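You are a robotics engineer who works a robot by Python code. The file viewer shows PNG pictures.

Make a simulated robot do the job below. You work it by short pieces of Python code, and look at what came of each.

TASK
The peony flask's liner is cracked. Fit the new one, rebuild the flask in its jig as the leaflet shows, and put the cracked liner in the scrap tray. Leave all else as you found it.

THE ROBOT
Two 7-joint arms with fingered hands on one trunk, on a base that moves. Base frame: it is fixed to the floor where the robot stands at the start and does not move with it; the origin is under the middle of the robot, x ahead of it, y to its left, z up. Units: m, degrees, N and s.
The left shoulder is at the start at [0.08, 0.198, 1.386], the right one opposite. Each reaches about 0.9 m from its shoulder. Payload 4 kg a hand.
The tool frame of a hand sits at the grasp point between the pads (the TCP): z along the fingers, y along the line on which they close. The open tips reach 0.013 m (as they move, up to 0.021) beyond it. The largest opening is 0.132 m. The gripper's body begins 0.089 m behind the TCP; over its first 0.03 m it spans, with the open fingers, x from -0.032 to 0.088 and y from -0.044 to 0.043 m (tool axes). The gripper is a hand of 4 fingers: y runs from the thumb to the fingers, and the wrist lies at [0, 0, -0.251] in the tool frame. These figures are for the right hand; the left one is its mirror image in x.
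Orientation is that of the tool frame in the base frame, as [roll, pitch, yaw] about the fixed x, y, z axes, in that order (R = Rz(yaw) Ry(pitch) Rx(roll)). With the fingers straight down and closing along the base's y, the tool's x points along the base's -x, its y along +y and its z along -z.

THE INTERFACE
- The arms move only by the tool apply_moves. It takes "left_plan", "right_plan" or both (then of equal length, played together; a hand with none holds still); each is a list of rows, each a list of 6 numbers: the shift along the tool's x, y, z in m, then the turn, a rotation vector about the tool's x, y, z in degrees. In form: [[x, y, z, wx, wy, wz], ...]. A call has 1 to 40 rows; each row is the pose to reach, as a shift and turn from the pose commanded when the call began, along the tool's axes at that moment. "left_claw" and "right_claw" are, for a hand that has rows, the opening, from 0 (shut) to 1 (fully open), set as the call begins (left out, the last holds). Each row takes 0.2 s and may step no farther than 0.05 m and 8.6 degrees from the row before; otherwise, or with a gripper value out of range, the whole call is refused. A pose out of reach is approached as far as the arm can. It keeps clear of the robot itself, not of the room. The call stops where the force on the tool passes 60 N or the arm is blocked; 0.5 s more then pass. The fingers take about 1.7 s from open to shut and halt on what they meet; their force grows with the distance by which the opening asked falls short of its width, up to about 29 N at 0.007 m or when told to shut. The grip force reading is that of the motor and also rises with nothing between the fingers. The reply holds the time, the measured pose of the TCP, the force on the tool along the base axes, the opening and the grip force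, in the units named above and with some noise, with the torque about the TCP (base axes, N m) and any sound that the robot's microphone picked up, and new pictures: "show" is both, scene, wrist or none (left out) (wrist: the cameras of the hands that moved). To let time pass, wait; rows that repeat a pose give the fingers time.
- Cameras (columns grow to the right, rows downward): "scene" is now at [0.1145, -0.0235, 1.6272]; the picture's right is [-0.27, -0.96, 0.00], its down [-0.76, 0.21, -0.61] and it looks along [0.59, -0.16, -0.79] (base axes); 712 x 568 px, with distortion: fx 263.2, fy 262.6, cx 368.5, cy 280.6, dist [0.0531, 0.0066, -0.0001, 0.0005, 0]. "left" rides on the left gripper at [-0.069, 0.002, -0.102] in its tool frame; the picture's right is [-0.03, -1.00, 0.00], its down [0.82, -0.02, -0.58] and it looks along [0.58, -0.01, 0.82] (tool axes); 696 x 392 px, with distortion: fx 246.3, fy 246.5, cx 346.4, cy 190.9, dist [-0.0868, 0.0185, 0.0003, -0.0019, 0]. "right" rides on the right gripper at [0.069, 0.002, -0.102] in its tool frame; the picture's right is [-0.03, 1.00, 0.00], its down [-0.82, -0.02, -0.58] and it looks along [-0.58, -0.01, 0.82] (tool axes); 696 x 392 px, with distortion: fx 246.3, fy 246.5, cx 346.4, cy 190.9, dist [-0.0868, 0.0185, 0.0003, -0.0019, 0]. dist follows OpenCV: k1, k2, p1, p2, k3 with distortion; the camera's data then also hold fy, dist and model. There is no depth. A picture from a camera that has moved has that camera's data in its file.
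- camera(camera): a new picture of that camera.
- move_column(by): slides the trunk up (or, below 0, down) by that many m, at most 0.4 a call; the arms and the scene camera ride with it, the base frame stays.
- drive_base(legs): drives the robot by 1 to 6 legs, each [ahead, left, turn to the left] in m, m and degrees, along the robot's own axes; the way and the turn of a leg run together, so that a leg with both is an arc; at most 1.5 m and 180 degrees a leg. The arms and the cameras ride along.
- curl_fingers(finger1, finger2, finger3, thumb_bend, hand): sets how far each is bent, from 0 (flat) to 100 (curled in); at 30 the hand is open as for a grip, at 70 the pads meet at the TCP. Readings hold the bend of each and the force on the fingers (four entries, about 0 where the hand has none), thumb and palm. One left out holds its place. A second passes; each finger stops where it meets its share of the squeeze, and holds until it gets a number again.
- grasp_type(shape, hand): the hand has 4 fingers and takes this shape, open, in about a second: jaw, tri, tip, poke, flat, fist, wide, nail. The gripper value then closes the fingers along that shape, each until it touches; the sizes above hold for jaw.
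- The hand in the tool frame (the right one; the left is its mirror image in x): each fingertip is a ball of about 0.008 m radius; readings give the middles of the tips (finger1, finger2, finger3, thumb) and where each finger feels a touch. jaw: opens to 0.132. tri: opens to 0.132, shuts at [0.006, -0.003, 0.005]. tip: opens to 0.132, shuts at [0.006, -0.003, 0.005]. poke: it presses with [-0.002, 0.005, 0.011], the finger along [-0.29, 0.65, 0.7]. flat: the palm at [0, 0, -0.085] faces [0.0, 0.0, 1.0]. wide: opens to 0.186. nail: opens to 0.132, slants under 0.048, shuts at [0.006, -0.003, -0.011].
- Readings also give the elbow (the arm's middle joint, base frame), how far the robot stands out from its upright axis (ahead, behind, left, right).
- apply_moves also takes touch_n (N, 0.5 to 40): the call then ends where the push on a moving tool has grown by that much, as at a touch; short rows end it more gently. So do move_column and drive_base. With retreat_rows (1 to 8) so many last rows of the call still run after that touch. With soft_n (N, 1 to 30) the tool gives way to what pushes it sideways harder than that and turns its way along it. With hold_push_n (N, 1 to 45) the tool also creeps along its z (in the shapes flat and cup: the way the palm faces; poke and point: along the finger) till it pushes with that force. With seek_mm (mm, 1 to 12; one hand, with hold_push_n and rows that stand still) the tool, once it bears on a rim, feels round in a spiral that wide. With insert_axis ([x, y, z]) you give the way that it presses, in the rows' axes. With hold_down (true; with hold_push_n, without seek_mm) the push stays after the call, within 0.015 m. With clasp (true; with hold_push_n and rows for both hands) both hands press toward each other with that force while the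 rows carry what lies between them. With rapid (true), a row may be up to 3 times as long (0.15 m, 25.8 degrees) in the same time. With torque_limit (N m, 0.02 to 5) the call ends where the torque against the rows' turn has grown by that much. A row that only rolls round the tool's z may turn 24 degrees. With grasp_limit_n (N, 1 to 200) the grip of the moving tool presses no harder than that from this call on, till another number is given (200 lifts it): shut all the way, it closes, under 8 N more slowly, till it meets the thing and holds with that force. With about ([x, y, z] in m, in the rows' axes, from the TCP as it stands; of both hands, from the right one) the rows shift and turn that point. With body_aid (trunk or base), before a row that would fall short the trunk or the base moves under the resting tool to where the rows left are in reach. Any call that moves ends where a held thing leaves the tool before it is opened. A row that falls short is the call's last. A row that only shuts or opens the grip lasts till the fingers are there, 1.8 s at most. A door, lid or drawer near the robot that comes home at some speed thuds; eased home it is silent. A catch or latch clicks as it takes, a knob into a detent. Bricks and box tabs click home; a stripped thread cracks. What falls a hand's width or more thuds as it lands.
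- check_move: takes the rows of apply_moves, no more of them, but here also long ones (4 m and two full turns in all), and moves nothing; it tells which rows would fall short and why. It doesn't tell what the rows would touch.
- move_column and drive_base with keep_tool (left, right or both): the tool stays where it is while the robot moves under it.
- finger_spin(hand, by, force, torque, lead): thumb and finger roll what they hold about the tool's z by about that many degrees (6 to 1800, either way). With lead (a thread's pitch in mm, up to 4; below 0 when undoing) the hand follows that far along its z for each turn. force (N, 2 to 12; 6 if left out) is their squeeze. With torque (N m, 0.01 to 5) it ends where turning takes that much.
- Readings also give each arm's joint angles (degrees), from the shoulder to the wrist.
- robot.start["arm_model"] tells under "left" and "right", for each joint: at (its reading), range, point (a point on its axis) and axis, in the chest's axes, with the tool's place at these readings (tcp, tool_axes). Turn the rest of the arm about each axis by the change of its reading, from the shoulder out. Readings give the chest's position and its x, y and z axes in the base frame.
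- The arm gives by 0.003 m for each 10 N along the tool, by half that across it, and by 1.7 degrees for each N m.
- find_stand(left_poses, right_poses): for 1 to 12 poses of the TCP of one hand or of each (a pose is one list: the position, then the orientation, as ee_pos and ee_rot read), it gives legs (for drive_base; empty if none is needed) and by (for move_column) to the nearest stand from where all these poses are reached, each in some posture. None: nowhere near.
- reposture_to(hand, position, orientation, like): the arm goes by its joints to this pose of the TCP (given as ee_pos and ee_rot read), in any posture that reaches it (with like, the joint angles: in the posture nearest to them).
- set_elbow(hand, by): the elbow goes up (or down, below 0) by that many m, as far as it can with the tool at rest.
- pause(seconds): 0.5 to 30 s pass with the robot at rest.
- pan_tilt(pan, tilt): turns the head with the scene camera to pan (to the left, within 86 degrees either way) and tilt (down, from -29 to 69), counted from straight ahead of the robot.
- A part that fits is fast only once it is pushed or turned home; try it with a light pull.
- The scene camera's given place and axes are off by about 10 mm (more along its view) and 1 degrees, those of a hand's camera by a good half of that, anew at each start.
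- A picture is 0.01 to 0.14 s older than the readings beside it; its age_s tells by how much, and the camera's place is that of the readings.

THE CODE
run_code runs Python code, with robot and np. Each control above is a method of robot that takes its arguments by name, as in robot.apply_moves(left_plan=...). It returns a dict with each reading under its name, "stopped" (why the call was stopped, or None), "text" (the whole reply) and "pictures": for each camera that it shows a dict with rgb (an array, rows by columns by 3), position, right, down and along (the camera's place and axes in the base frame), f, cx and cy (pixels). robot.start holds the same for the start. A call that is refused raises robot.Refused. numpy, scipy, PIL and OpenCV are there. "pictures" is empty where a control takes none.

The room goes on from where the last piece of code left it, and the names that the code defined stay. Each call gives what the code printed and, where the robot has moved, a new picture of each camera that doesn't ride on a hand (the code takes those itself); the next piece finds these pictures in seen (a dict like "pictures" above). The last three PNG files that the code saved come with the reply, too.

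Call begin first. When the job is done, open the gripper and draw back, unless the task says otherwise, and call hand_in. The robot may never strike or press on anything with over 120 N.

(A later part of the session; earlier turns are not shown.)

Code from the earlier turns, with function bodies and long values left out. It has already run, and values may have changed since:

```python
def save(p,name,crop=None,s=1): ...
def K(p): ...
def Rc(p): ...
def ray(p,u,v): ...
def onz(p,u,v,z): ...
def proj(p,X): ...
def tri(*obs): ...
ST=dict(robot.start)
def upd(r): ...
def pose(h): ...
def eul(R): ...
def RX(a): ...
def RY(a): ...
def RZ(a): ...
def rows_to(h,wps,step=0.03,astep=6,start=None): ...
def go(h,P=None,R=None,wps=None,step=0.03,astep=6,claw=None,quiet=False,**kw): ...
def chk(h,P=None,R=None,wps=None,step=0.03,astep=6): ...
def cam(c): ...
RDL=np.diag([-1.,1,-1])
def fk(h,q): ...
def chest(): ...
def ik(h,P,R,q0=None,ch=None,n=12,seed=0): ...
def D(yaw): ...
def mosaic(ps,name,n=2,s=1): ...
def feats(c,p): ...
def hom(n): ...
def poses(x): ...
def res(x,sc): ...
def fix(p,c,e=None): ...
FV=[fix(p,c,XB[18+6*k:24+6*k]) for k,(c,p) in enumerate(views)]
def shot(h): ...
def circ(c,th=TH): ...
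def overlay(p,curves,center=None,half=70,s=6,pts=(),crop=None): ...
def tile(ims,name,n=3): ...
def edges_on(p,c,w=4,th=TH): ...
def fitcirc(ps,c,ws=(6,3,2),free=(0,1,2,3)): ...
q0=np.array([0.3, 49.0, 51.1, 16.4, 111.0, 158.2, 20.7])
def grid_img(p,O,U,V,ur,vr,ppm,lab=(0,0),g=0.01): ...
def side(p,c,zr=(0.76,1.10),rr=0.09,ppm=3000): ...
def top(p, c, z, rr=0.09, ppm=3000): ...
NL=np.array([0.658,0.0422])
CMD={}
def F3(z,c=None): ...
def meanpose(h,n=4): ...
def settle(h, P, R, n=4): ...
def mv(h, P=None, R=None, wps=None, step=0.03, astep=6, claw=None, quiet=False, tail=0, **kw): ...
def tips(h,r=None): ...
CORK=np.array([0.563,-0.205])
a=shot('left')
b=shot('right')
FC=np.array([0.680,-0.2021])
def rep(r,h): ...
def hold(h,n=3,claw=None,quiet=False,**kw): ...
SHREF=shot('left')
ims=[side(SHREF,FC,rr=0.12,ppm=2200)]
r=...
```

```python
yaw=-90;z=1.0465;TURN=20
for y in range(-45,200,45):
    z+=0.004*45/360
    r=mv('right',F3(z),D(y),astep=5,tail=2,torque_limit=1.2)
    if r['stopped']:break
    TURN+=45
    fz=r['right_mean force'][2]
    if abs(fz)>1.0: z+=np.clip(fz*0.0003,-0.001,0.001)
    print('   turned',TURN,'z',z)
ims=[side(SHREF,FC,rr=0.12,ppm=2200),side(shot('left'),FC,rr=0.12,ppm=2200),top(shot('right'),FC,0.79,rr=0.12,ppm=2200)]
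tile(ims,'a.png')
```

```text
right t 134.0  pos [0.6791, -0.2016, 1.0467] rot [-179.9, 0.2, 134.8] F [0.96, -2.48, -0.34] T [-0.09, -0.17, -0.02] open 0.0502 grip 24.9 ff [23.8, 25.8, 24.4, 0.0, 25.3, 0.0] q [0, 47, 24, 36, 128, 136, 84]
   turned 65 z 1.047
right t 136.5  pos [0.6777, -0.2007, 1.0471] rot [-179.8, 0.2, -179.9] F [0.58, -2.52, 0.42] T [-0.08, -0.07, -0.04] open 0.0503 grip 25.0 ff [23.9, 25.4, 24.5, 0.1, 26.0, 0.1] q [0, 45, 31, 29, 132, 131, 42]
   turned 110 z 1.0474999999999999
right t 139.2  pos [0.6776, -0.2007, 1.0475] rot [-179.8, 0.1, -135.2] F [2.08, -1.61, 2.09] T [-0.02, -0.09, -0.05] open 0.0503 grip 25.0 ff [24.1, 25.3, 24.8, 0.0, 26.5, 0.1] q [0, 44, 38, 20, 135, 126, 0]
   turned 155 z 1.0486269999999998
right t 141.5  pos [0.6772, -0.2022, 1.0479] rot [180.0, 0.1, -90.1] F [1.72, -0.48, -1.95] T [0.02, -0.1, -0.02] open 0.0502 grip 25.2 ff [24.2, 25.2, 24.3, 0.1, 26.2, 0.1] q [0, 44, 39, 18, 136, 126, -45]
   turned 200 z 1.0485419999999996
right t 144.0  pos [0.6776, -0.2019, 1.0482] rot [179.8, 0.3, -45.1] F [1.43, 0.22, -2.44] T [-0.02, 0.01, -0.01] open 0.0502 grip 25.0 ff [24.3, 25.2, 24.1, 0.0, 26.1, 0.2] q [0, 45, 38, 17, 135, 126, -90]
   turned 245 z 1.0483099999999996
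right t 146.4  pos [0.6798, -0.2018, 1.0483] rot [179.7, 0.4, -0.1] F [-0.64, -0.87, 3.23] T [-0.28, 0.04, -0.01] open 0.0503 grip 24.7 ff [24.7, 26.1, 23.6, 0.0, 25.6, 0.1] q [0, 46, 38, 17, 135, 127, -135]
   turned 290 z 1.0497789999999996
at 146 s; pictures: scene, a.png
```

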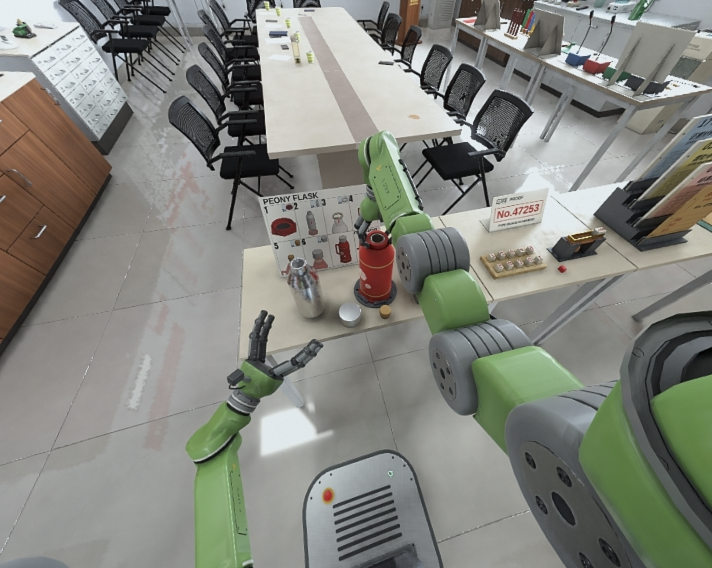

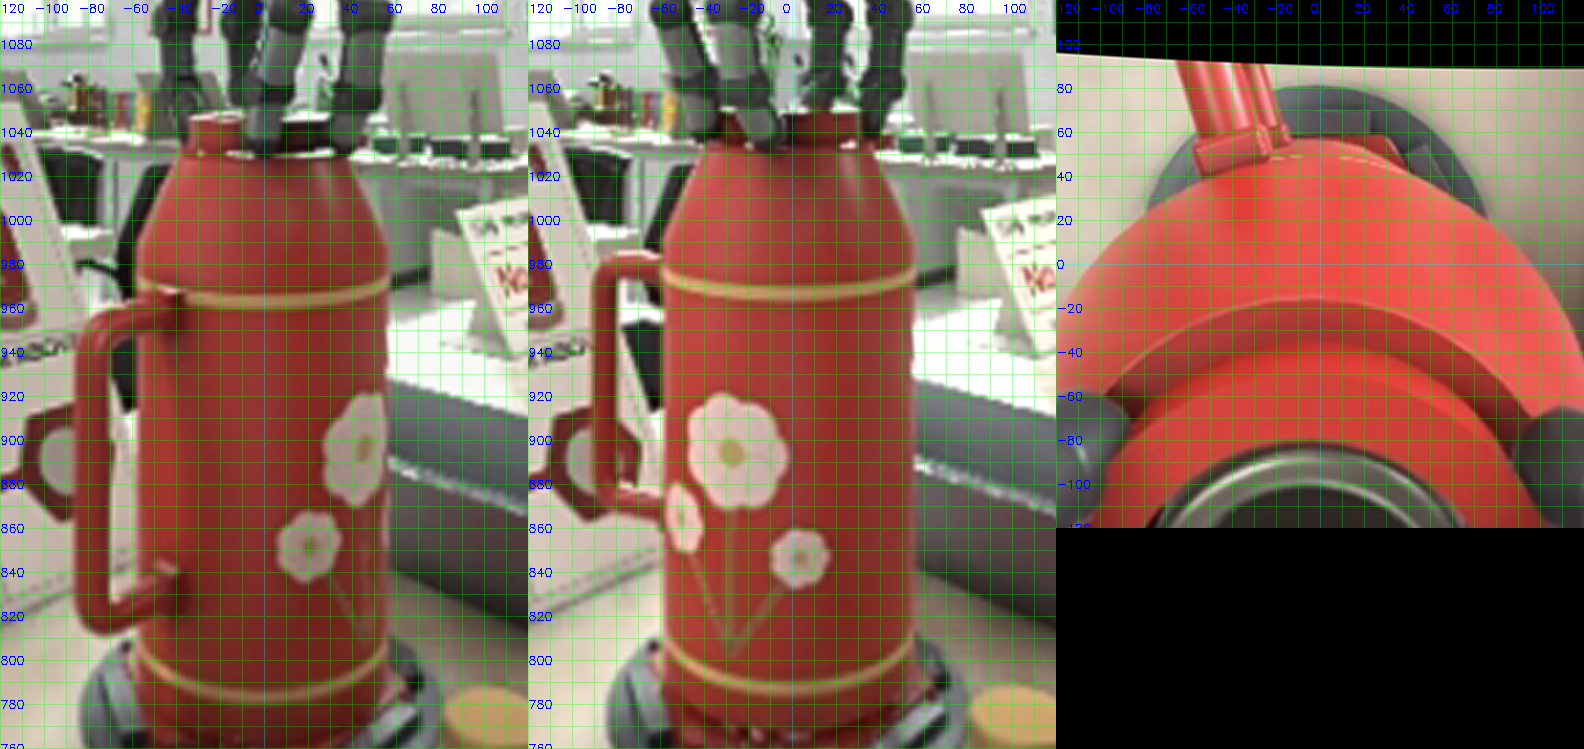

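```python
z0=1.0495
ims=[side(shot('left'),FC,zr=(0.74,0.86),ppm=3000)]
for dz in (0.002,0.004):
    r=mv('right',F3(z0+dz),step=0.002,tail=4)
    ims.append(side(shot('left'),FC,zr=(0.74,0.86),ppm=3000))
    if r['right_mean force'][2]<-6: break
r=mv('right',F3(z0),step=0.002,tail=3)
tile(ims,'a.png')
```

```text
right t 147.7  pos [0.6795, -0.2018, 1.0484] rot [179.7, 0.4, -0.1] F [0.52, -1.19, -4.07] T [-0.24, -0.02, 0.0] open 0.0503 grip 25.3 ff [24.8, 25.6, 23.2, 0.0, 25.5, 0.0] q [0, 45, 39, 17, 135, 127, -135]
right t 149.0  pos [0.6797, -0.202, 1.0487] rot [179.8, 0.4, -0.1] F [0.06, -1.03, -7.8] T [-0.27, 0.03, -0.03] open 0.0503 grip 25.2 ff [24.5, 25.6, 23.2, 0.1, 25.4, 0.1] q [0, 45, 39, 17, 135, 127, -135]
right t 150.3  pos [0.6796, -0.2019, 1.0484] rot [179.8, 0.4, -0.1] F [-0.07, -0.73, -1.76] T [-0.27, 0.05, -0.02] open 0.0503 grip 25.0 ff [24.6, 25.6, 23.4, 0.0, 25.7, 0.0] q [0, 46, 39, 17, 135, 127, -135]
at 150 s; pictures: scene, a.png
```

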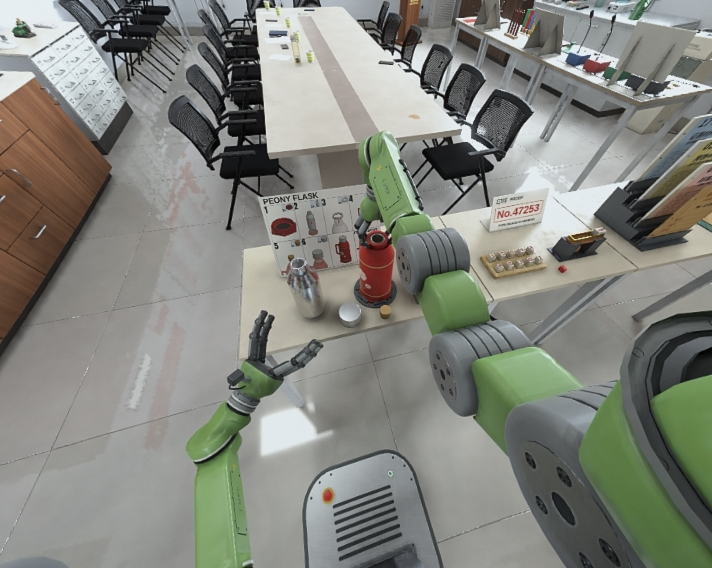

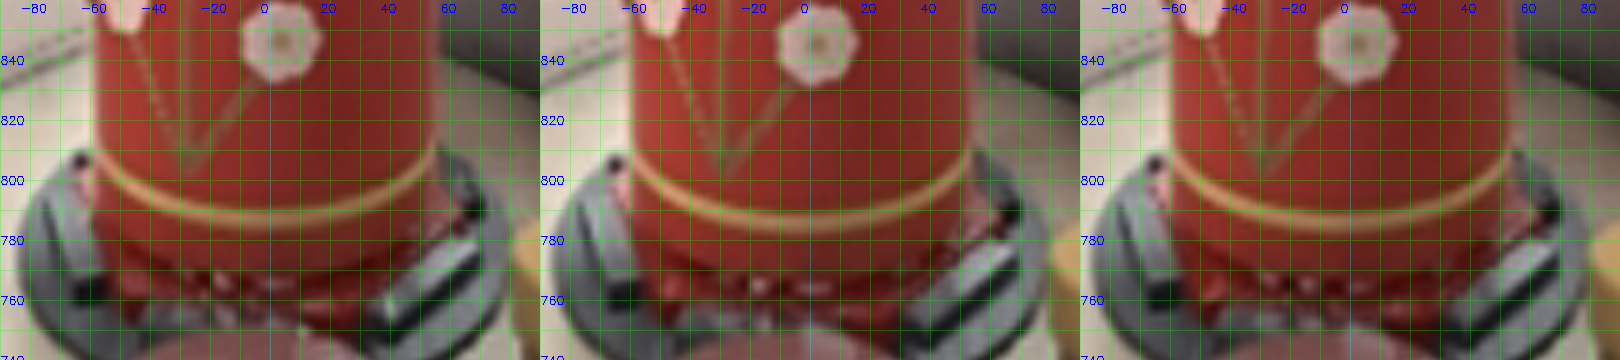

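```python
def regrip(y,z,lim=25):
    hold('right',4,claw=0.70,quiet=True)
    y0=np.degrees(np.arctan2(-CMD['right'][1][1,0],-CMD['right'][1][0,0]))
    return y0
hold('right',4,claw=0.70)
mv('right',wps=[(F3(1.0505),D(90)),(None,D(0)),(F3(1.050),D(-110))],astep=15)
hold('right',6,claw=0,grasp_limit_n=25)
print(tips('right').mean(0))
z=1.051
for y in (-90,-45,0,45,90,135,180):
    d=20 if y==-90 else 45
    z+=0.004*d/360
    r=mv('right',F3(z),D(y),astep=5,tail=2,torque_limit=1.2)
    if r['stopped']:break
    TURN+=d
    fz=r['right_mean force'][2]
    z+=np.clip((fz+4)*0.00025,-0.001,0.001)
    print('   turned',TURN,'z',z)
ims=[side(SHREF,FC,rr=0.12,ppm=2200),side(shot('left'),FC,rr=0.12,ppm=2200),top(shot('right'),FC,1.05,rr=0.12,ppm=2200)]
tile(ims,'a.png')
```

```text
right t 152.1  pos [0.6793, -0.2016, 1.0486] rot [-179.8, 0.3, -0.1] F [0.05, -0.1, -0.11] T [-0.02, 0.01, 0.0] open 0.0924 grip 0.1 ff [0.1, 0.1, 0.1, 0.0, 0.0, 0.0] q [0, 45, 39, 17, 135, 127, -135]
   touch None
right t 156.7  pos [0.6781, -0.1997, 1.0498] rot [-179.8, -0.2, 69.8] F [0.0, 0.1, 0.2] T [-0.01, 0.02, 0.01] open 0.0924 grip 0.0 ff [0.1, 0.0, 0.1, 0.0, 0.1, 0.0] q [0, 56, 1, 55, 121, 146, 141]
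right t 160.0  pos [0.6784, -0.1996, 1.0495] rot [180.0, 0.0, 70.1] F [0.05, -0.04, 0.2] T [-0.1, -0.05, 0.04] open 0.0496 grip 25.3 ff [21.7, 21.5, 21.8, 0.0, 18.5, 0.0] q [0, 56, 1, 55, 121, 146, 141]
   touch [[0.0139, 0.0357, 0.0143], [-0.0149, 0.0371, 0.0131], [-0.0141, -0.0344, 0.0135], [0.016, -0.025, 0.0045]]
[ 0.6805 -0.2001  1.0447]
right t 162.5  pos [0.6794, -0.2019, 1.0503] rot [-179.9, -0.1, 90.1] F [-0.62, 0.42, -0.28] T [0.01, -0.05, -0.01] open 0.0496 grip 24.8 ff [21.6, 21.7, 21.5, 0.0, 19.0, 0.1] q [0, 55, 3, 54, 121, 146, 121]
   turned 310 z 1.0521522222222222
right t 164.8  pos [0.6785, -0.2018, 1.0506] rot [-179.8, -0.3, 135.3] F [0.05, -0.46, -4.36] T [-0.18, 0.04, -0.05] open 0.0495 grip 24.3 ff [21.4, 21.7, 21.8, 0.0, 19.4, 0.0] q [0, 53, 9, 50, 122, 145, 77]
   turned 355 z 1.0525622222222222
right t 167.3  pos [0.6776, -0.2025, 1.0506] rot [-179.9, 0.0, 179.9] F [0.62, -0.96, -7.49] T [-0.23, -0.04, -0.02] open 0.0495 grip 24.9 ff [21.4, 21.7, 21.9, 0.1, 20.5, 0.1] q [0, 49, 16, 45, 124, 143, 33]
   turned 400 z 1.052189722222222
right t 169.8  pos [0.6777, -0.2026, 1.0506] rot [-180.0, 0.0, -135.1] F [0.23, -1.06, -5.27] T [-0.09, -0.09, -0.02] open 0.0495 grip 25.2 ff [21.9, 22.1, 21.9, 0.0, 21.8, 0.0] q [0, 47, 23, 39, 126, 140, -9]
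   turned 445 z 1.052372222222222
right t 172.1  pos [0.6771, -0.202, 1.0522] rot [-179.9, 0.0, -89.7] F [0.94, -0.62, -4.44] T [-0.04, -0.07, -0.04] open 0.0495 grip 25.0 ff [21.9, 21.9, 21.8, 0.1, 22.6, 0.0] q [0, 46, 29, 32, 129, 136, -52]
   turned 490 z 1.052762222222222
right t 174.6  pos [0.6774, -0.2019, 1.0526] rot [179.8, -0.1, -45.3] F [1.07, -0.98, -2.78] T [0.01, -0.02, -0.03] open 0.0495 grip 24.6 ff [22.2, 22.0, 21.6, 0.1, 22.8, 0.0] q [0, 45, 35, 24, 132, 132, -93]
   turned 535 z 1.0535672222222219
right t 177.1  pos [0.679, -0.2024, 1.0533] rot [179.9, 0.3, -0.3] F [0.37, -0.51, -5.58] T [-0.19, 0.01, -0.01] open 0.0495 grip 25.0 ff [22.4, 22.2, 21.7, 0.0, 21.6, 0.1] q [0, 45, 40, 16, 135, 127, -135]
   turned 580 z 1.053672222222222
at 177 s; pictures: scene, a.png
```

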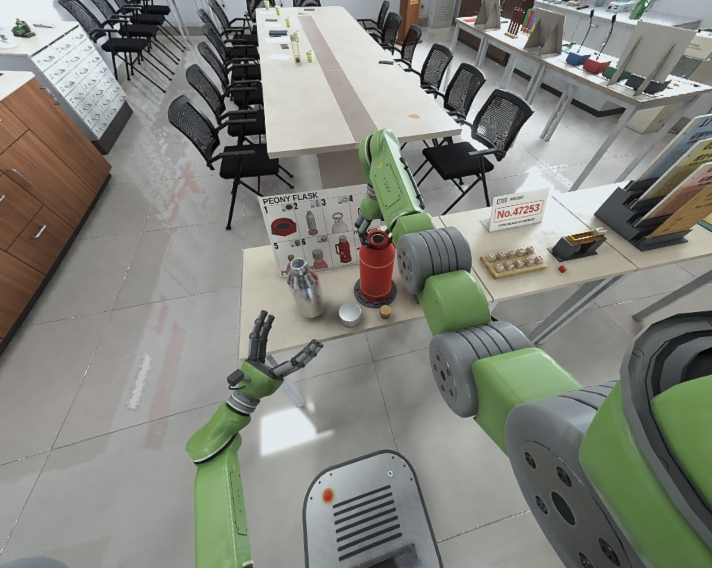

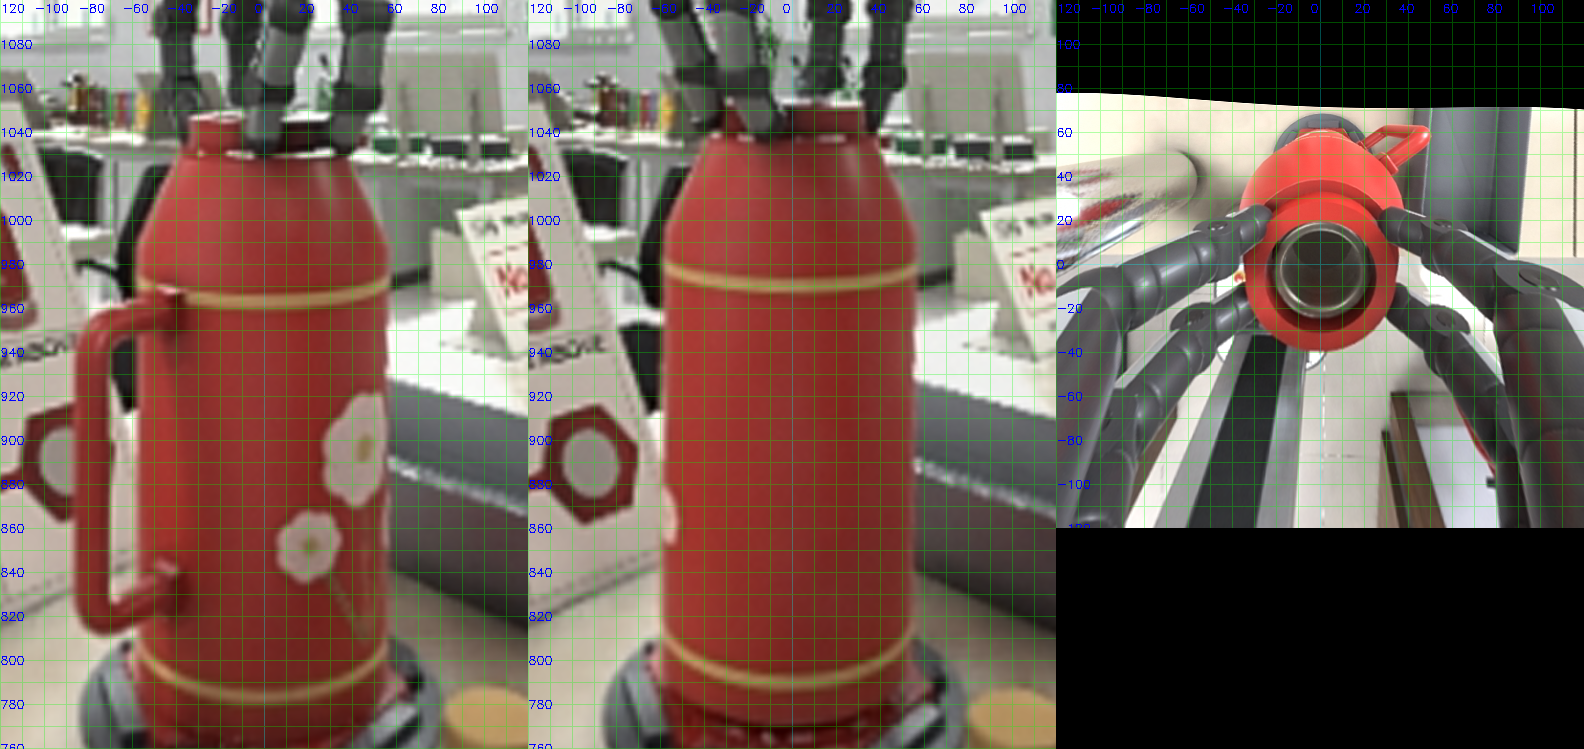

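```python
mv('right',F3(1.052),tail=1,quiet=True)
hold('right',4,claw=0.70)
mv('right',wps=[(F3(1.0545),D(90)),(None,D(0)),(F3(1.0535),D(-110))],astep=15)
hold('right',6,claw=0,grasp_limit_n=25)
print(tips('right').mean(0))
z=1.0555;yp=-110
for y in (-90,-60,-30,0,30,60,90,120,150,180):
    d=y-yp;yp=y
    z+=0.004*d/360
    r=mv('right',F3(z),D(y),astep=5,tail=2,torque_limit=1.2)
    if r['stopped']:break
    TURN+=d
    fz=r['right_mean force'][2]
    z+=np.clip((fz+5.5)*0.00025,-0.001,0.001)
    print('   turned',TURN,'z',z)
    if r['right_ee_pos'][2]>1.0535+0.004*(y+110)/360+0.003: break
ims=[side(SHREF,FC,rr=0.12,ppm=2200),side(shot('left'),FC,rr=0.12,ppm=2200),top(shot('right'),FC,1.05,rr=0.12,ppm=2200)]
tile(ims,'a.png')
```

```text
right t 179.8  pos [0.6794, -0.2014, 1.0512] rot [-180.0, 0.2, -0.1] F [0.46, -0.11, -0.43] T [0.0, 0.01, -0.02] open 0.0928 grip 0.0 ff [0.0, 0.1, 0.0, 0.1, 0.0, 0.1] q [0, 46, 40, 16, 136, 126, -135]
   touch None
right t 184.2  pos [0.6785, -0.2016, 1.0514] rot [180.0, -0.1, 69.7] F [1.2, 0.1, -0.3] T [-0.02, -0.04, 0.0] open 0.0928 grip 0.0 ff [0.0, 0.0, 0.0, 0.1, 0.1, 0.1] q [0, 56, 1, 56, 120, 147, 140]
right t 187.2  pos [0.6784, -0.2015, 1.0514] rot [179.7, 0.0, 70.2] F [-0.19, -0.15, 0.21] T [-0.13, -0.19, 0.04] open 0.0505 grip 25.4 ff [22.4, 22.2, 23.4, 0.1, 22.1, 0.1] q [0, 56, 1, 56, 120, 147, 140]
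   touch [[0.0136, 0.0362, 0.0136], [-0.014, 0.035, 0.0144], [-0.0159, -0.0297, 0.0055], [0.0177, -0.0261, 0.0054]]
[ 0.6805 -0.2019  1.0469]
right t 188.7  pos [0.6786, -0.2015, 1.0519] rot [179.7, -0.1, 90.1] F [0.57, -1.23, -3.67] T [-0.06, -0.32, -0.06] open 0.0501 grip 24.4 ff [22.3, 22.4, 21.2, 0.0, 22.0, 0.1] q [0, 54, 4, 54, 120, 147, 120]
   turned 600 z 1.0561797222222222
right t 190.8  pos [0.6787, -0.2026, 1.0548] rot [180.0, -0.2, 119.9] F [0.43, -0.7, -5.41] T [-0.04, -0.09, -0.09] open 0.0486 grip 24.6 ff [21.9, 26.0, 23.6, 0.0, 24.8, 0.0] q [0, 53, 8, 52, 121, 146, 91]
   turned 630 z 1.0565355555555556
right t 192.9  pos [0.6787, -0.2025, 1.0553] rot [-179.9, -0.1, 150.0] F [0.38, -0.07, -5.56] T [-0.06, -0.04, -0.06] open 0.0486 grip 25.2 ff [22.2, 25.7, 24.0, 0.0, 24.9, 0.0] q [0, 52, 12, 48, 122, 145, 62]
   turned 660 z 1.0568538888888888
right t 195.0  pos [0.6793, -0.202, 1.0546] rot [179.9, -0.3, 179.9] F [0.09, -0.16, -6.12] T [-0.08, -0.06, -0.06] open 0.0486 grip 25.1 ff [22.1, 25.5, 24.0, 0.0, 24.9, 0.0] q [0, 50, 16, 44, 124, 143, 33]
   turned 690 z 1.0570322222222222
right t 197.1  pos [0.6791, -0.2016, 1.0551] rot [179.9, -0.1, -150.0] F [0.21, -0.83, -5.13] T [-0.05, -0.05, -0.03] open 0.0485 grip 24.8 ff [22.6, 24.5, 24.0, 0.0, 25.0, 0.0] q [0, 49, 20, 40, 125, 141, 5]
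   turned 720 z 1.0574580555555555
right t 199.2  pos [0.6783, -0.2027, 1.0563] rot [179.7, 0.0, -120.0] F [0.36, -0.25, -2.49] T [-0.06, 0.03, -0.02] open 0.0485 grip 24.7 ff [23.9, 24.6, 24.2, 0.1, 25.3, 0.1] q [0, 48, 25, 36, 127, 139, -24]
   turned 750 z 1.0585438888888887
right t 201.3  pos [0.6779, -0.2012, 1.0585] rot [179.7, 0.0, -89.9] F [-0.11, 0.06, -2.79] T [-0.01, -0.05, -0.01] open 0.0485 grip 25.2 ff [24.4, 24.9, 24.5, 0.1, 25.5, 0.0] q [0, 46, 30, 31, 129, 137, -52]
   turned 780 z 1.0595547222222221
right t 203.4  pos [0.6788, -0.2021, 1.0594] rot [-179.9, -0.1, -59.9] F [-0.17, 0.04, -2.71] T [-0.08, 0.06, -0.02] open 0.0486 grip 25.2 ff [25.2, 25.2, 24.1, 0.0, 25.3, 0.0] q [0, 45, 34, 26, 130, 134, -80]
   turned 810 z 1.0605855555555554
at 203 s; pictures: scene, a.png
```

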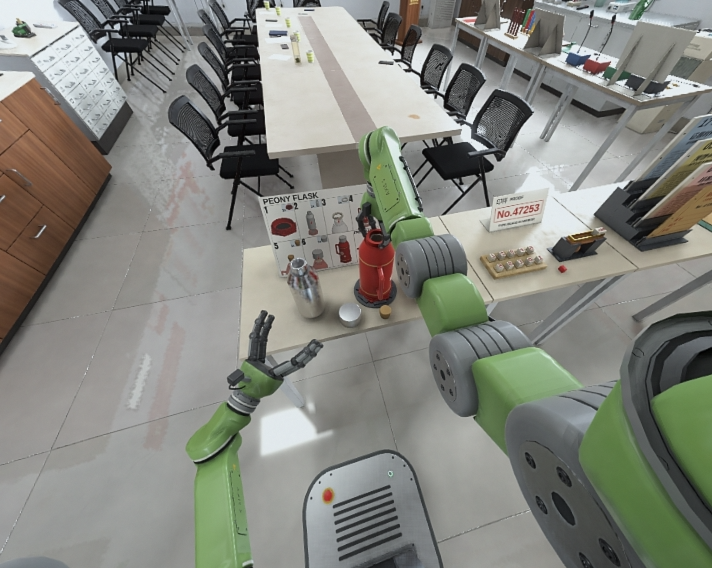

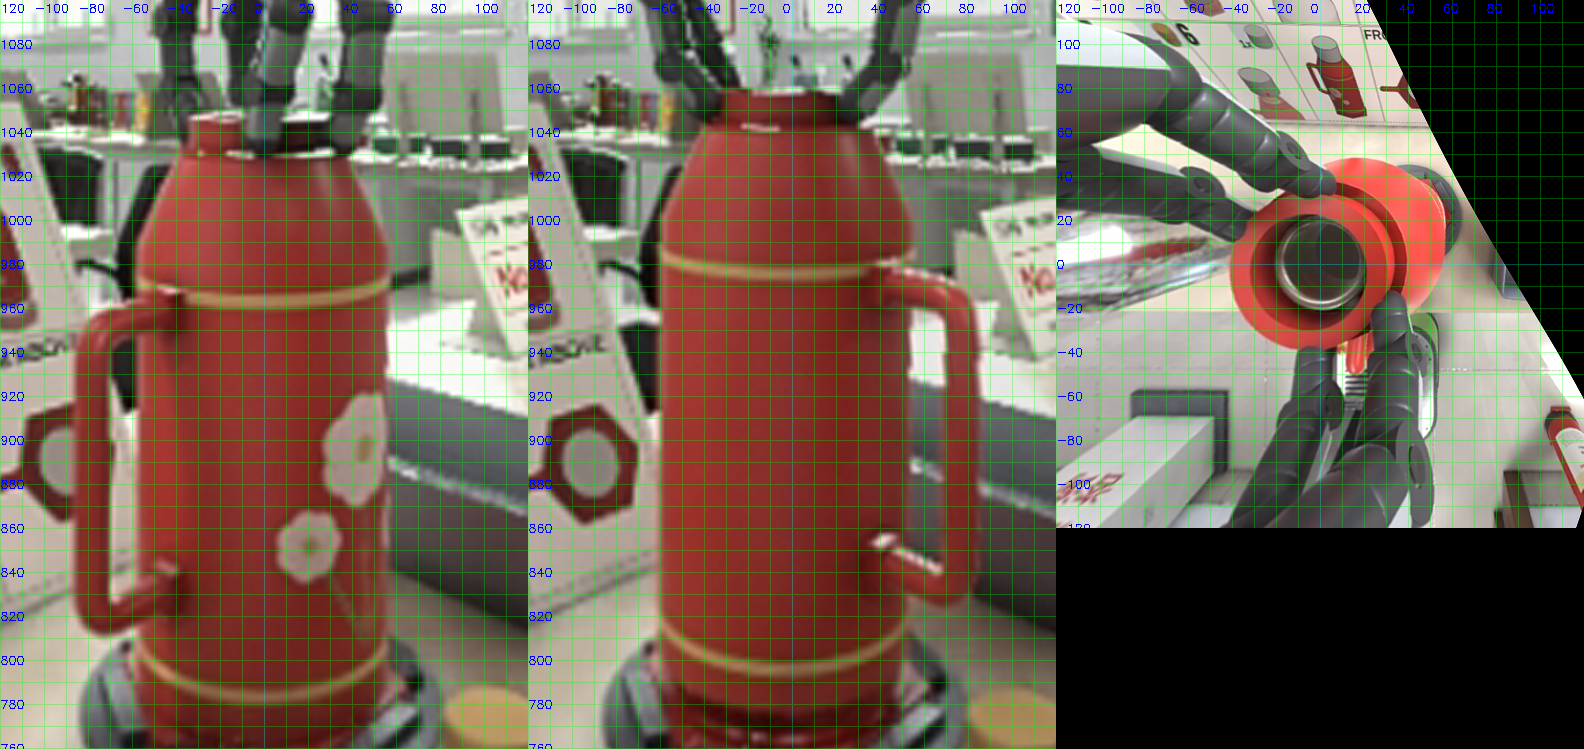

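```python
r=mv('right',F3(1.052),step=0.001,touch_n=3.0)
r=hold('right',3)
r=hold('right',6,claw=1.0)
mv('right',wps=[(F3(1.06),D(60)),(None,D(0))],astep=12)
a=shot('left');b=shot('right')
tile([side(a,FC,rr=0.12,ppm=2200),top(b,FC,1.056,rr=0.12,ppm=2200),top(b,FC,0.96,rr=0.12,ppm=2200)],'a.png')
```

```text
!! ["stopped in row 8 (right hand): the force on the tool changed by as much as was asked; the commanded pose now lies on the row's line, as far along as the tool got"]
right t 205.7 STOP pos [0.6784, -0.2025, 1.055] rot [179.8, 0.0, -59.9] F [0.3, -0.5, 0.7] T [-0.09, 0.09, 0.01] open 0.0486 grip 25.3 ff [26.0, 25.7, 24.4, 0.1, 25.4, 0.0] q [0, 46, 33, 26, 131, 133, -79]
right t 206.8  pos [0.6783, -0.2025, 1.0551] rot [179.9, 0.0, -59.9] F [0.06, -0.34, -0.05] T [-0.05, 0.07, 0.01] open 0.0486 grip 24.5 ff [26.1, 25.8, 24.4, 0.0, 25.3, 0.0] q [0, 46, 33, 26, 131, 133, -79]
   touch [[0.0156, 0.0287, 0.0054], [-0.017, 0.0289, 0.0052], [-0.0159, -0.0281, 0.0037], [0.0165, -0.0265, 0.0041]]
right t 209.7  pos [0.6779, -0.2028, 1.0547] rot [-179.9, 0.0, -59.9] F [0.07, 0.02, 0.26] T [0.03, -0.01, -0.04] open 0.1318 grip 0.0 ff [0.0, 0.0, 0.1, 0.0, 0.0, 0.1] q [0, 45, 34, 26, 131, 133, -79]
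   touch None
right t 212.4  pos [0.6799, -0.2003, 1.0598] rot [179.9, 0.0, 179.8] F [0.2, 1.0, -0.1] T [0.02, 0.03, -0.01] open 0.1318 grip 0.1 ff [0.0, 0.0, 0.0, 0.0, 0.0, 0.0] q [0, 51, 16, 44, 123, 144, 33]
at 212 s; pictures: scene, a.png
```

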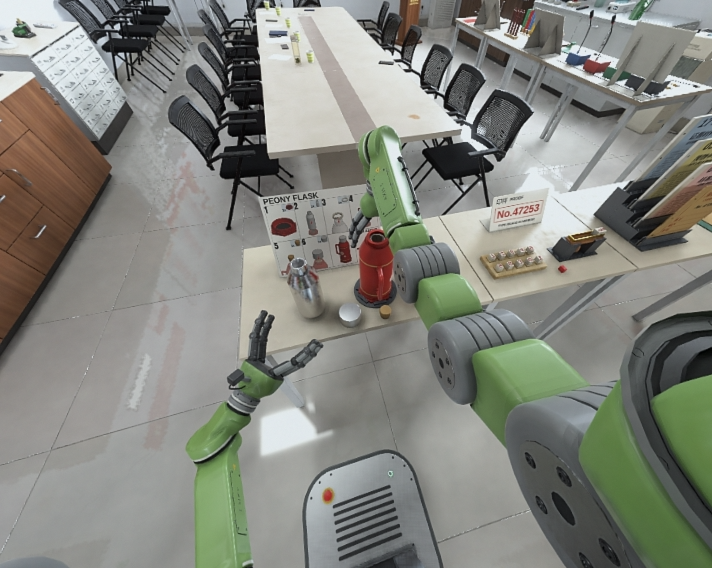

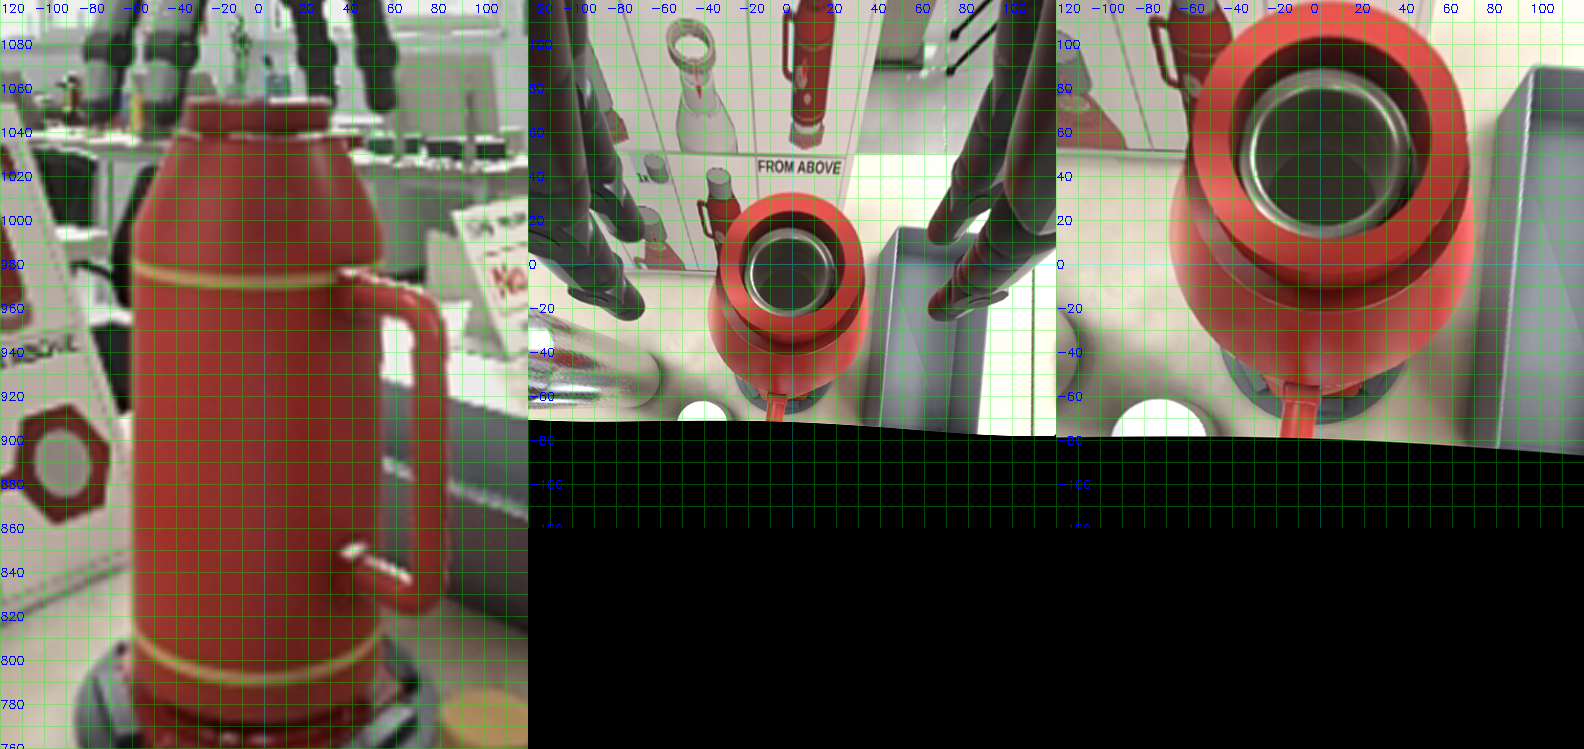

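```python
r=mv('right',F3(0.986),D(-5),step=0.005,touch_n=4)
if not r['stopped']:
    hold('right',6,claw=0,grasp_limit_n=20)
    print(tips('right'),tips('right').mean(0))
    ims=[side(shot('left'),FC,rr=0.12,zr=(0.76,1.14),ppm=2200)]
    r=mv('right',F3(0.996),step=0.002,tail=3,touch_n=7)
    ims.append(side(shot('left'),FC,rr=0.12,zr=(0.76,1.14),ppm=2200))
    tile(ims,'a.png')
```

```text
right t 215.9  pos [0.6815, -0.2011, 0.9854] rot [179.7, -0.1, 175.1] F [-0.3, -0.4, -0.5] T [-0.03, 0.02, -0.01] open 0.1318 grip 0.0 ff [0.0, 0.0, 0.0, 0.0, 0.0, 0.0] q [0, 52, 5, 45, 135, 127, 49]
right t 218.2  pos [0.6814, -0.2013, 0.9852] rot [179.7, -0.2, 175.1] F [0.09, -0.13, 0.05] T [-0.01, 0.02, -0.04] open 0.102 grip 20.3 ff [17.5, 17.4, 16.9, 0.0, 17.7, 0.1] q [0, 52, 5, 45, 135, 127, 49]
   touch [[0.0184, 0.052, 0.0057], [-0.0168, 0.051, 0.0044], [-0.0178, -0.0549, 0.0069], [0.0161, -0.0548, 0.0017]]
[[ 0.6686 -0.1428  0.9799]
 [ 0.704  -0.147   0.9807]
 [ 0.6929 -0.2631  0.9791]
 [ 0.657  -0.2602  0.9791]] [ 0.6806 -0.2033  0.9797]
right t 220.2  pos [0.6793, -0.2021, 0.9954] rot [179.6, -0.1, 175.0] F [-0.06, 0.19, -2.04] T [0.0, -0.05, -0.04] open 0.1019 grip 19.9 ff [17.7, 17.4, 17.0, 0.0, 17.5, 0.0] q [0, 51, 6, 46, 133, 130, 48]
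at 220 s; pictures: scene, a.png
```

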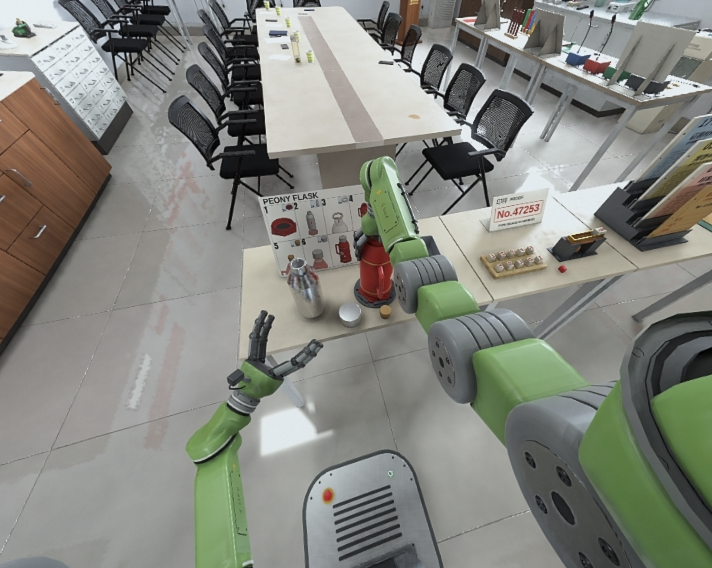

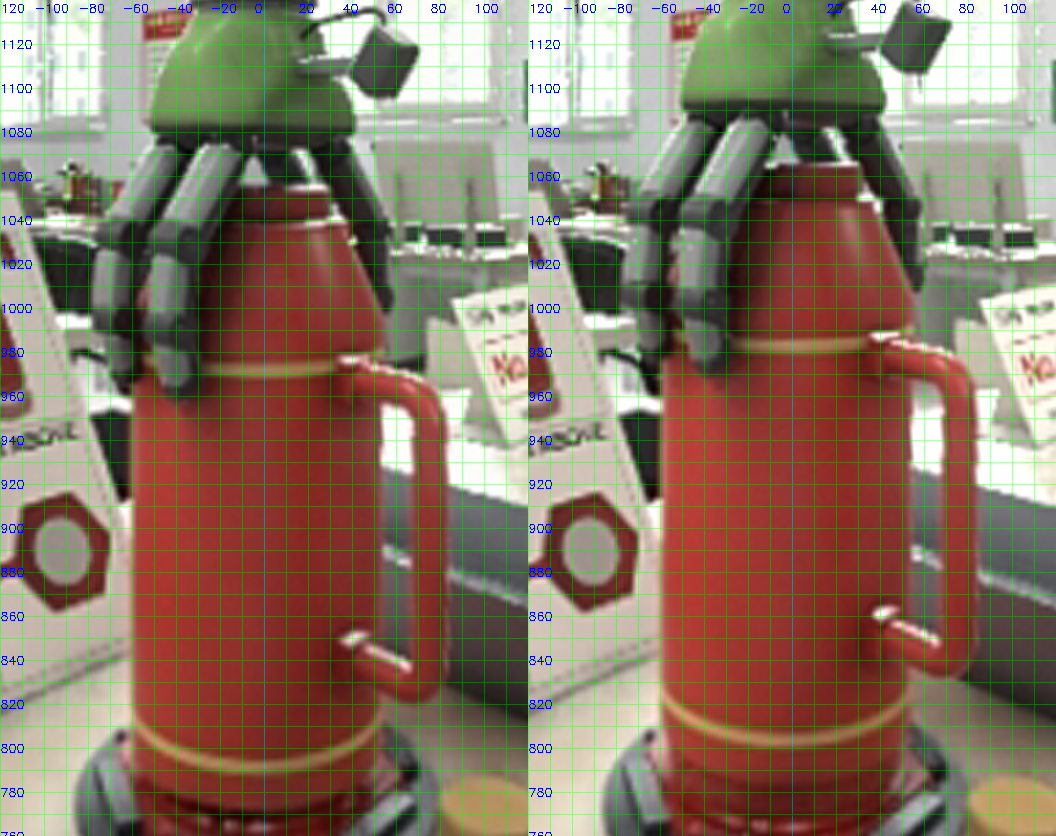

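```python
c=chk('right',F3(1.275),step=0.01)
ims=[]
for z in (1.10,1.20,1.275):
    r=mv('right',F3(z),step=0.005,tail=2,touch_n=5)
    ims.append(side(shot('left'),FC,rr=0.12,zr=(0.76,1.2),ppm=2200))
    if r['stopped']: break
tile(ims,'a.png'); print(ST['chest position'])
```

```text
every row is in reach
right fingertips at the last pose, as now bent (base frame): [[0.667, -0.142, 1.269], [0.703, -0.146, 1.27], [0.692, -0.261, 1.268], [0.656, -0.258, 1.268]]
right t 225.2  pos [0.6797, -0.202, 1.0976] rot [179.7, -0.1, 175.1] F [0.27, 0.43, -2.48] T [-0.04, -0.02, 0.01] open 0.1019 grip 19.1 ff [17.6, 17.4, 17.0, 0.0, 17.5, 0.0] q [0, 52, 21, 41, 117, 151, 32]
right t 230.1  pos [0.6799, -0.2022, 1.199] rot [179.7, -0.1, 175.1] F [-0.03, -0.02, -2.72] T [0.01, -0.04, 0.0] open 0.1016 grip 20.4 ff [17.9, 18.2, 16.9, 0.0, 19.5, 0.0] q [1, 60, 40, 15, 115, 154, 30]
right t 234.8  pos [0.6783, -0.2018, 1.2725] rot [179.7, -0.1, 175.1] F [-0.17, 0.16, -2.69] T [0.01, -0.05, 0.0] open 0.1015 grip 19.9 ff [17.8, 18.3, 17.0, 0.1, 19.9, 0.0] q [0, 74, 36, 6, 112, 158, 26]
[0.0033, -0.0004, 1.3772]
at 235 s; pictures: scene, a.png
```

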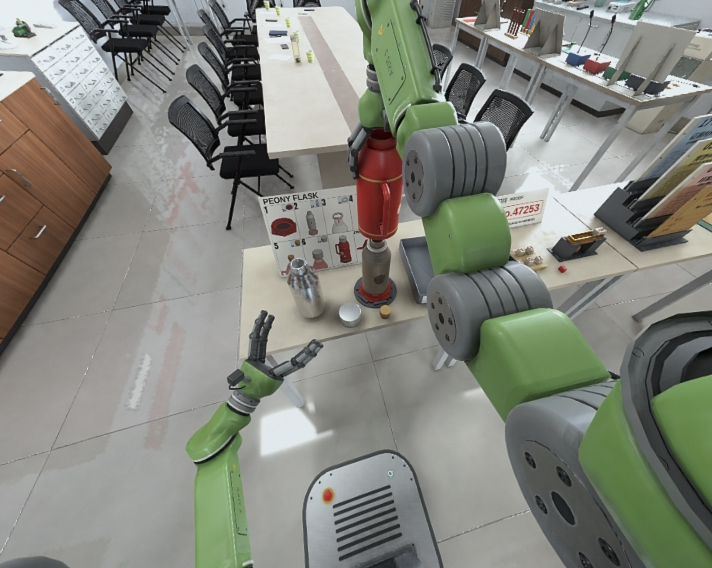

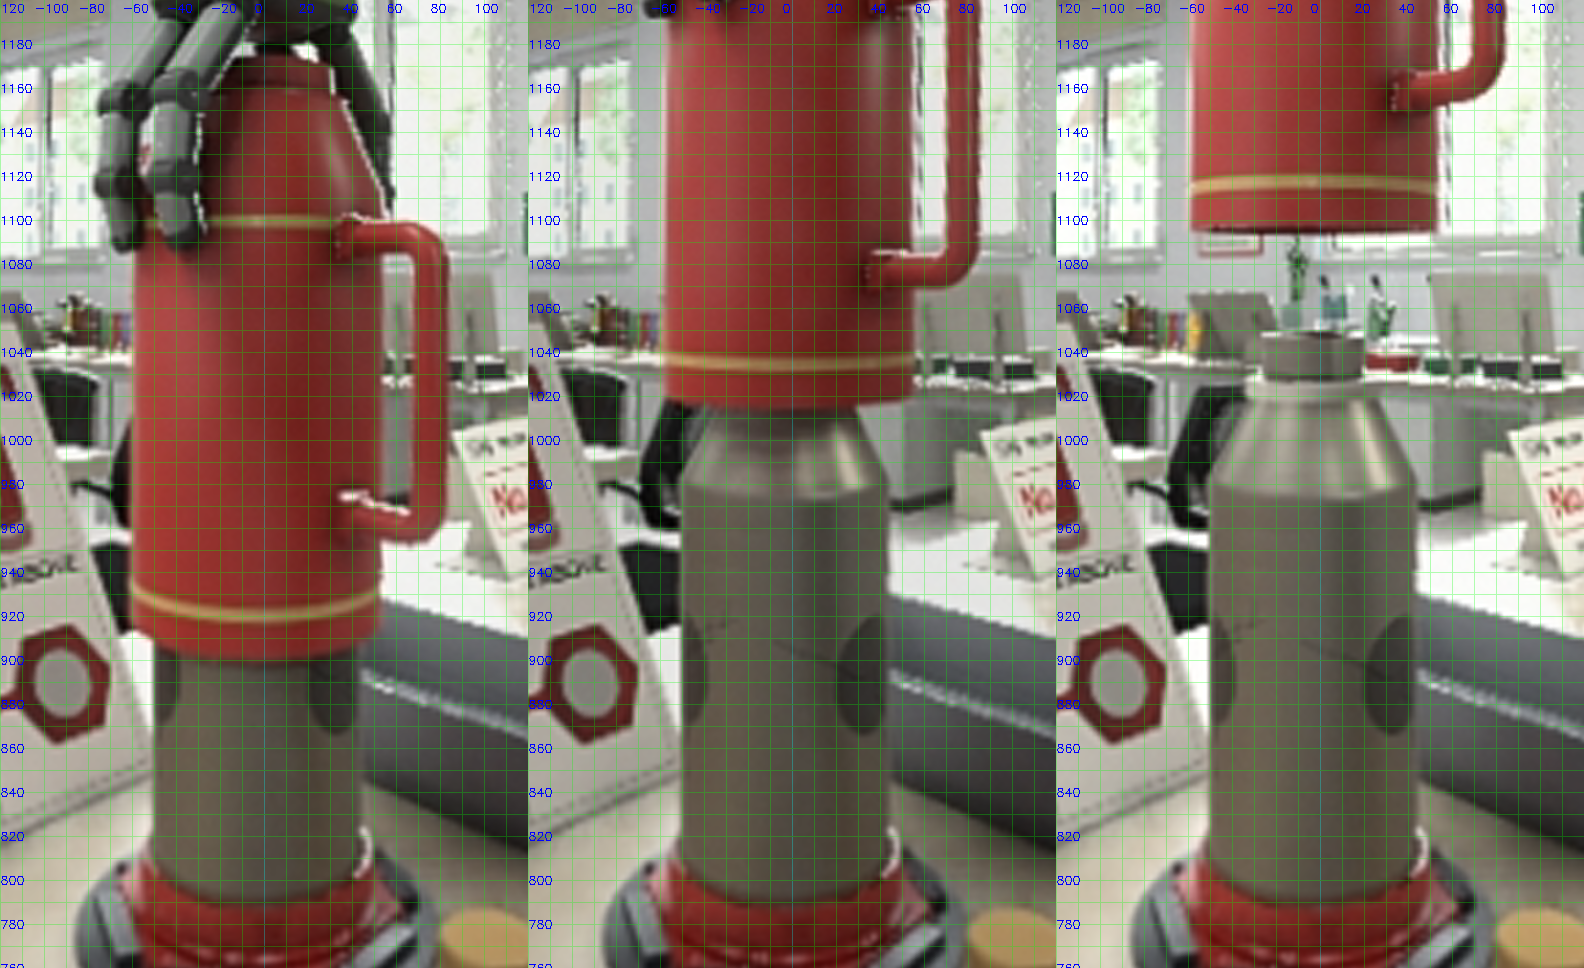

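```python
print('door frame feet',onz(FV[10],553/2,462/2,0),onz(FV[10],860/2,468/2,0),'box',onz(FV[10],470/2,377/2,0))
print('base corners',[onz(FV[10],u/2,v/2,0.21) for u,v in[(628,330),(816,330),(720,282),(660,430)]])
SH=np.array([0.625,0.19])
for bx,by in[(0.025,0.15),(0.03,0.12),(0.04,0.10)]:
    ch=(np.array([bx+0.004,by,1.378]),np.eye(3))
    print(bx,by,[ik('right',P,D(y),q0=q0,ch=ch)[0][0] for P,y in[(F3(1.26,SH),-90),(F3(1.1,SH),-90),(F3(0.955,SH),-90),(F3(1.02,NL),0),(F3(1.27),0),(F3(1.03),0),(F3(0.98),0)]])
    print('  left',ik('left',[0.39,0.08,1.03],RZ(-45)@RY(-105)@RDL,q0=np.array(ST['left_joint angles']),ch=ch))
```

```text
door frame feet [-0.5917  0.56    0.    ] [-0.6067 -0.5677  0.    ] box [-0.2162  0.7719  0.    ]
base corners [array([0.0855, 0.2272, 0.21  ]), array([ 0.0948, -0.2376,  0.21  ]), array([0.2175, 0.0074, 0.21  ]), array([-0.2411,  0.1545,  0.21  ])]
0.025 0.15 [np.float64(0.41), np.float64(0.0), np.float64(0.001), np.float64(0.0), np.float64(0.0), np.float64(0.0), np.float64(0.0)]
  left [(np.float64(0.002), array([-41., -23., -16., 115., -17.,  33.,  90.]))]
0.03 0.12 [np.float64(0.0), np.float64(0.001), np.float64(0.001), np.float64(0.0), np.float64(0.0), np.float64(0.0), np.float64(0.0)]
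  left [(np.float64(0.002), array([-32., -26., -16., 117., -34.,  38., 104.]))]
0.04 0.1 [np.float64(0.0), np.float64(0.001), np.float64(0.001), np.float64(0.0), np.float64(0.959), np.float64(0.0), np.float64(0.0)]
  left [(np.float64(0.001), array([-26., -29., -17., 119., -43.,  43., 111.]))]
at 235 s; pictures: none, as the robot has not moved
```

```python
mv('left',[0.40,0.07,1.03],RZ(-45)@RY(-105)@RDL,step=0.015)
print(ST['robot x, y, heading'])
r=upd(robot.drive_base(legs=[[0.03,0.12,0]],keep_tool='left'))
print(r['stopped'],r['robot x, y, heading'],r['chest position']);rep(r,'right');rep(r,'left')
a=shot('left');save(a,'a.png',s=2)
tile([side(a,FC,rr=0.12,zr=(0.76,1.2),ppm=2200),side(a,NL,rr=0.12,zr=(0.76,1.2),ppm=2200)],'b.png')
```

```text
!! ["left hand out of reach, approached as far as the arm can: row 2 (row 2: the arm would meet the robot's body; short by 0.015 m and 0.0 degrees)"]
left t 235.7  pos [0.4304, 0.0755, 1.0322] rot [-0.2, 75.0, -45.2] F [0.4, -1.1, -0.4] T [0.02, 0.0, 0.03] open 0.1318 grip 0.0 ff [0.0, 0.1, 0.0, 0.1, 0.0, 0.1] q [16, -18, -15, 113, -90, 76, 140]
  extra {'left hand out of reach, approached as far as the arm can': "row 2 (row 2: the arm would meet the robot's body; short by 0.015 m and 0.0 degrees)"}
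[-0.0034, 0.0031, -0.2]
None [-0.0034, 0.0031, -0.2] [0.0032, -0.0005, 1.3772]
right t 237.0  pos [0.6788, -0.2009, 1.2735] rot [179.7, -0.1, 175.1] F [0.6, 0.3, -2.2] T [0.02, -0.07, 0.03] open 0.1015 grip 19.9 ff [18.0, 18.2, 16.9, 0.0, 19.2, 0.0] q [0, 74, 36, 6, 112, 158, 26]
  extra {'cut short': 'leg 1'}
left t 237.0  pos [0.4302, 0.0755, 1.0322] rot [-0.3, 75.1, -45.2] F [-0.3, -0.4, 0.8] T [0.0, -0.03, 0.0] open 0.1318 grip 0.0 ff [0.1, 0.0, 0.0, 0.0, 0.0, 0.0] q [16, -18, -15, 113, -90, 76, 140]
  extra {'cut short': 'leg 1'}
at 237 s; pictures: scene, a.png, b.png
```

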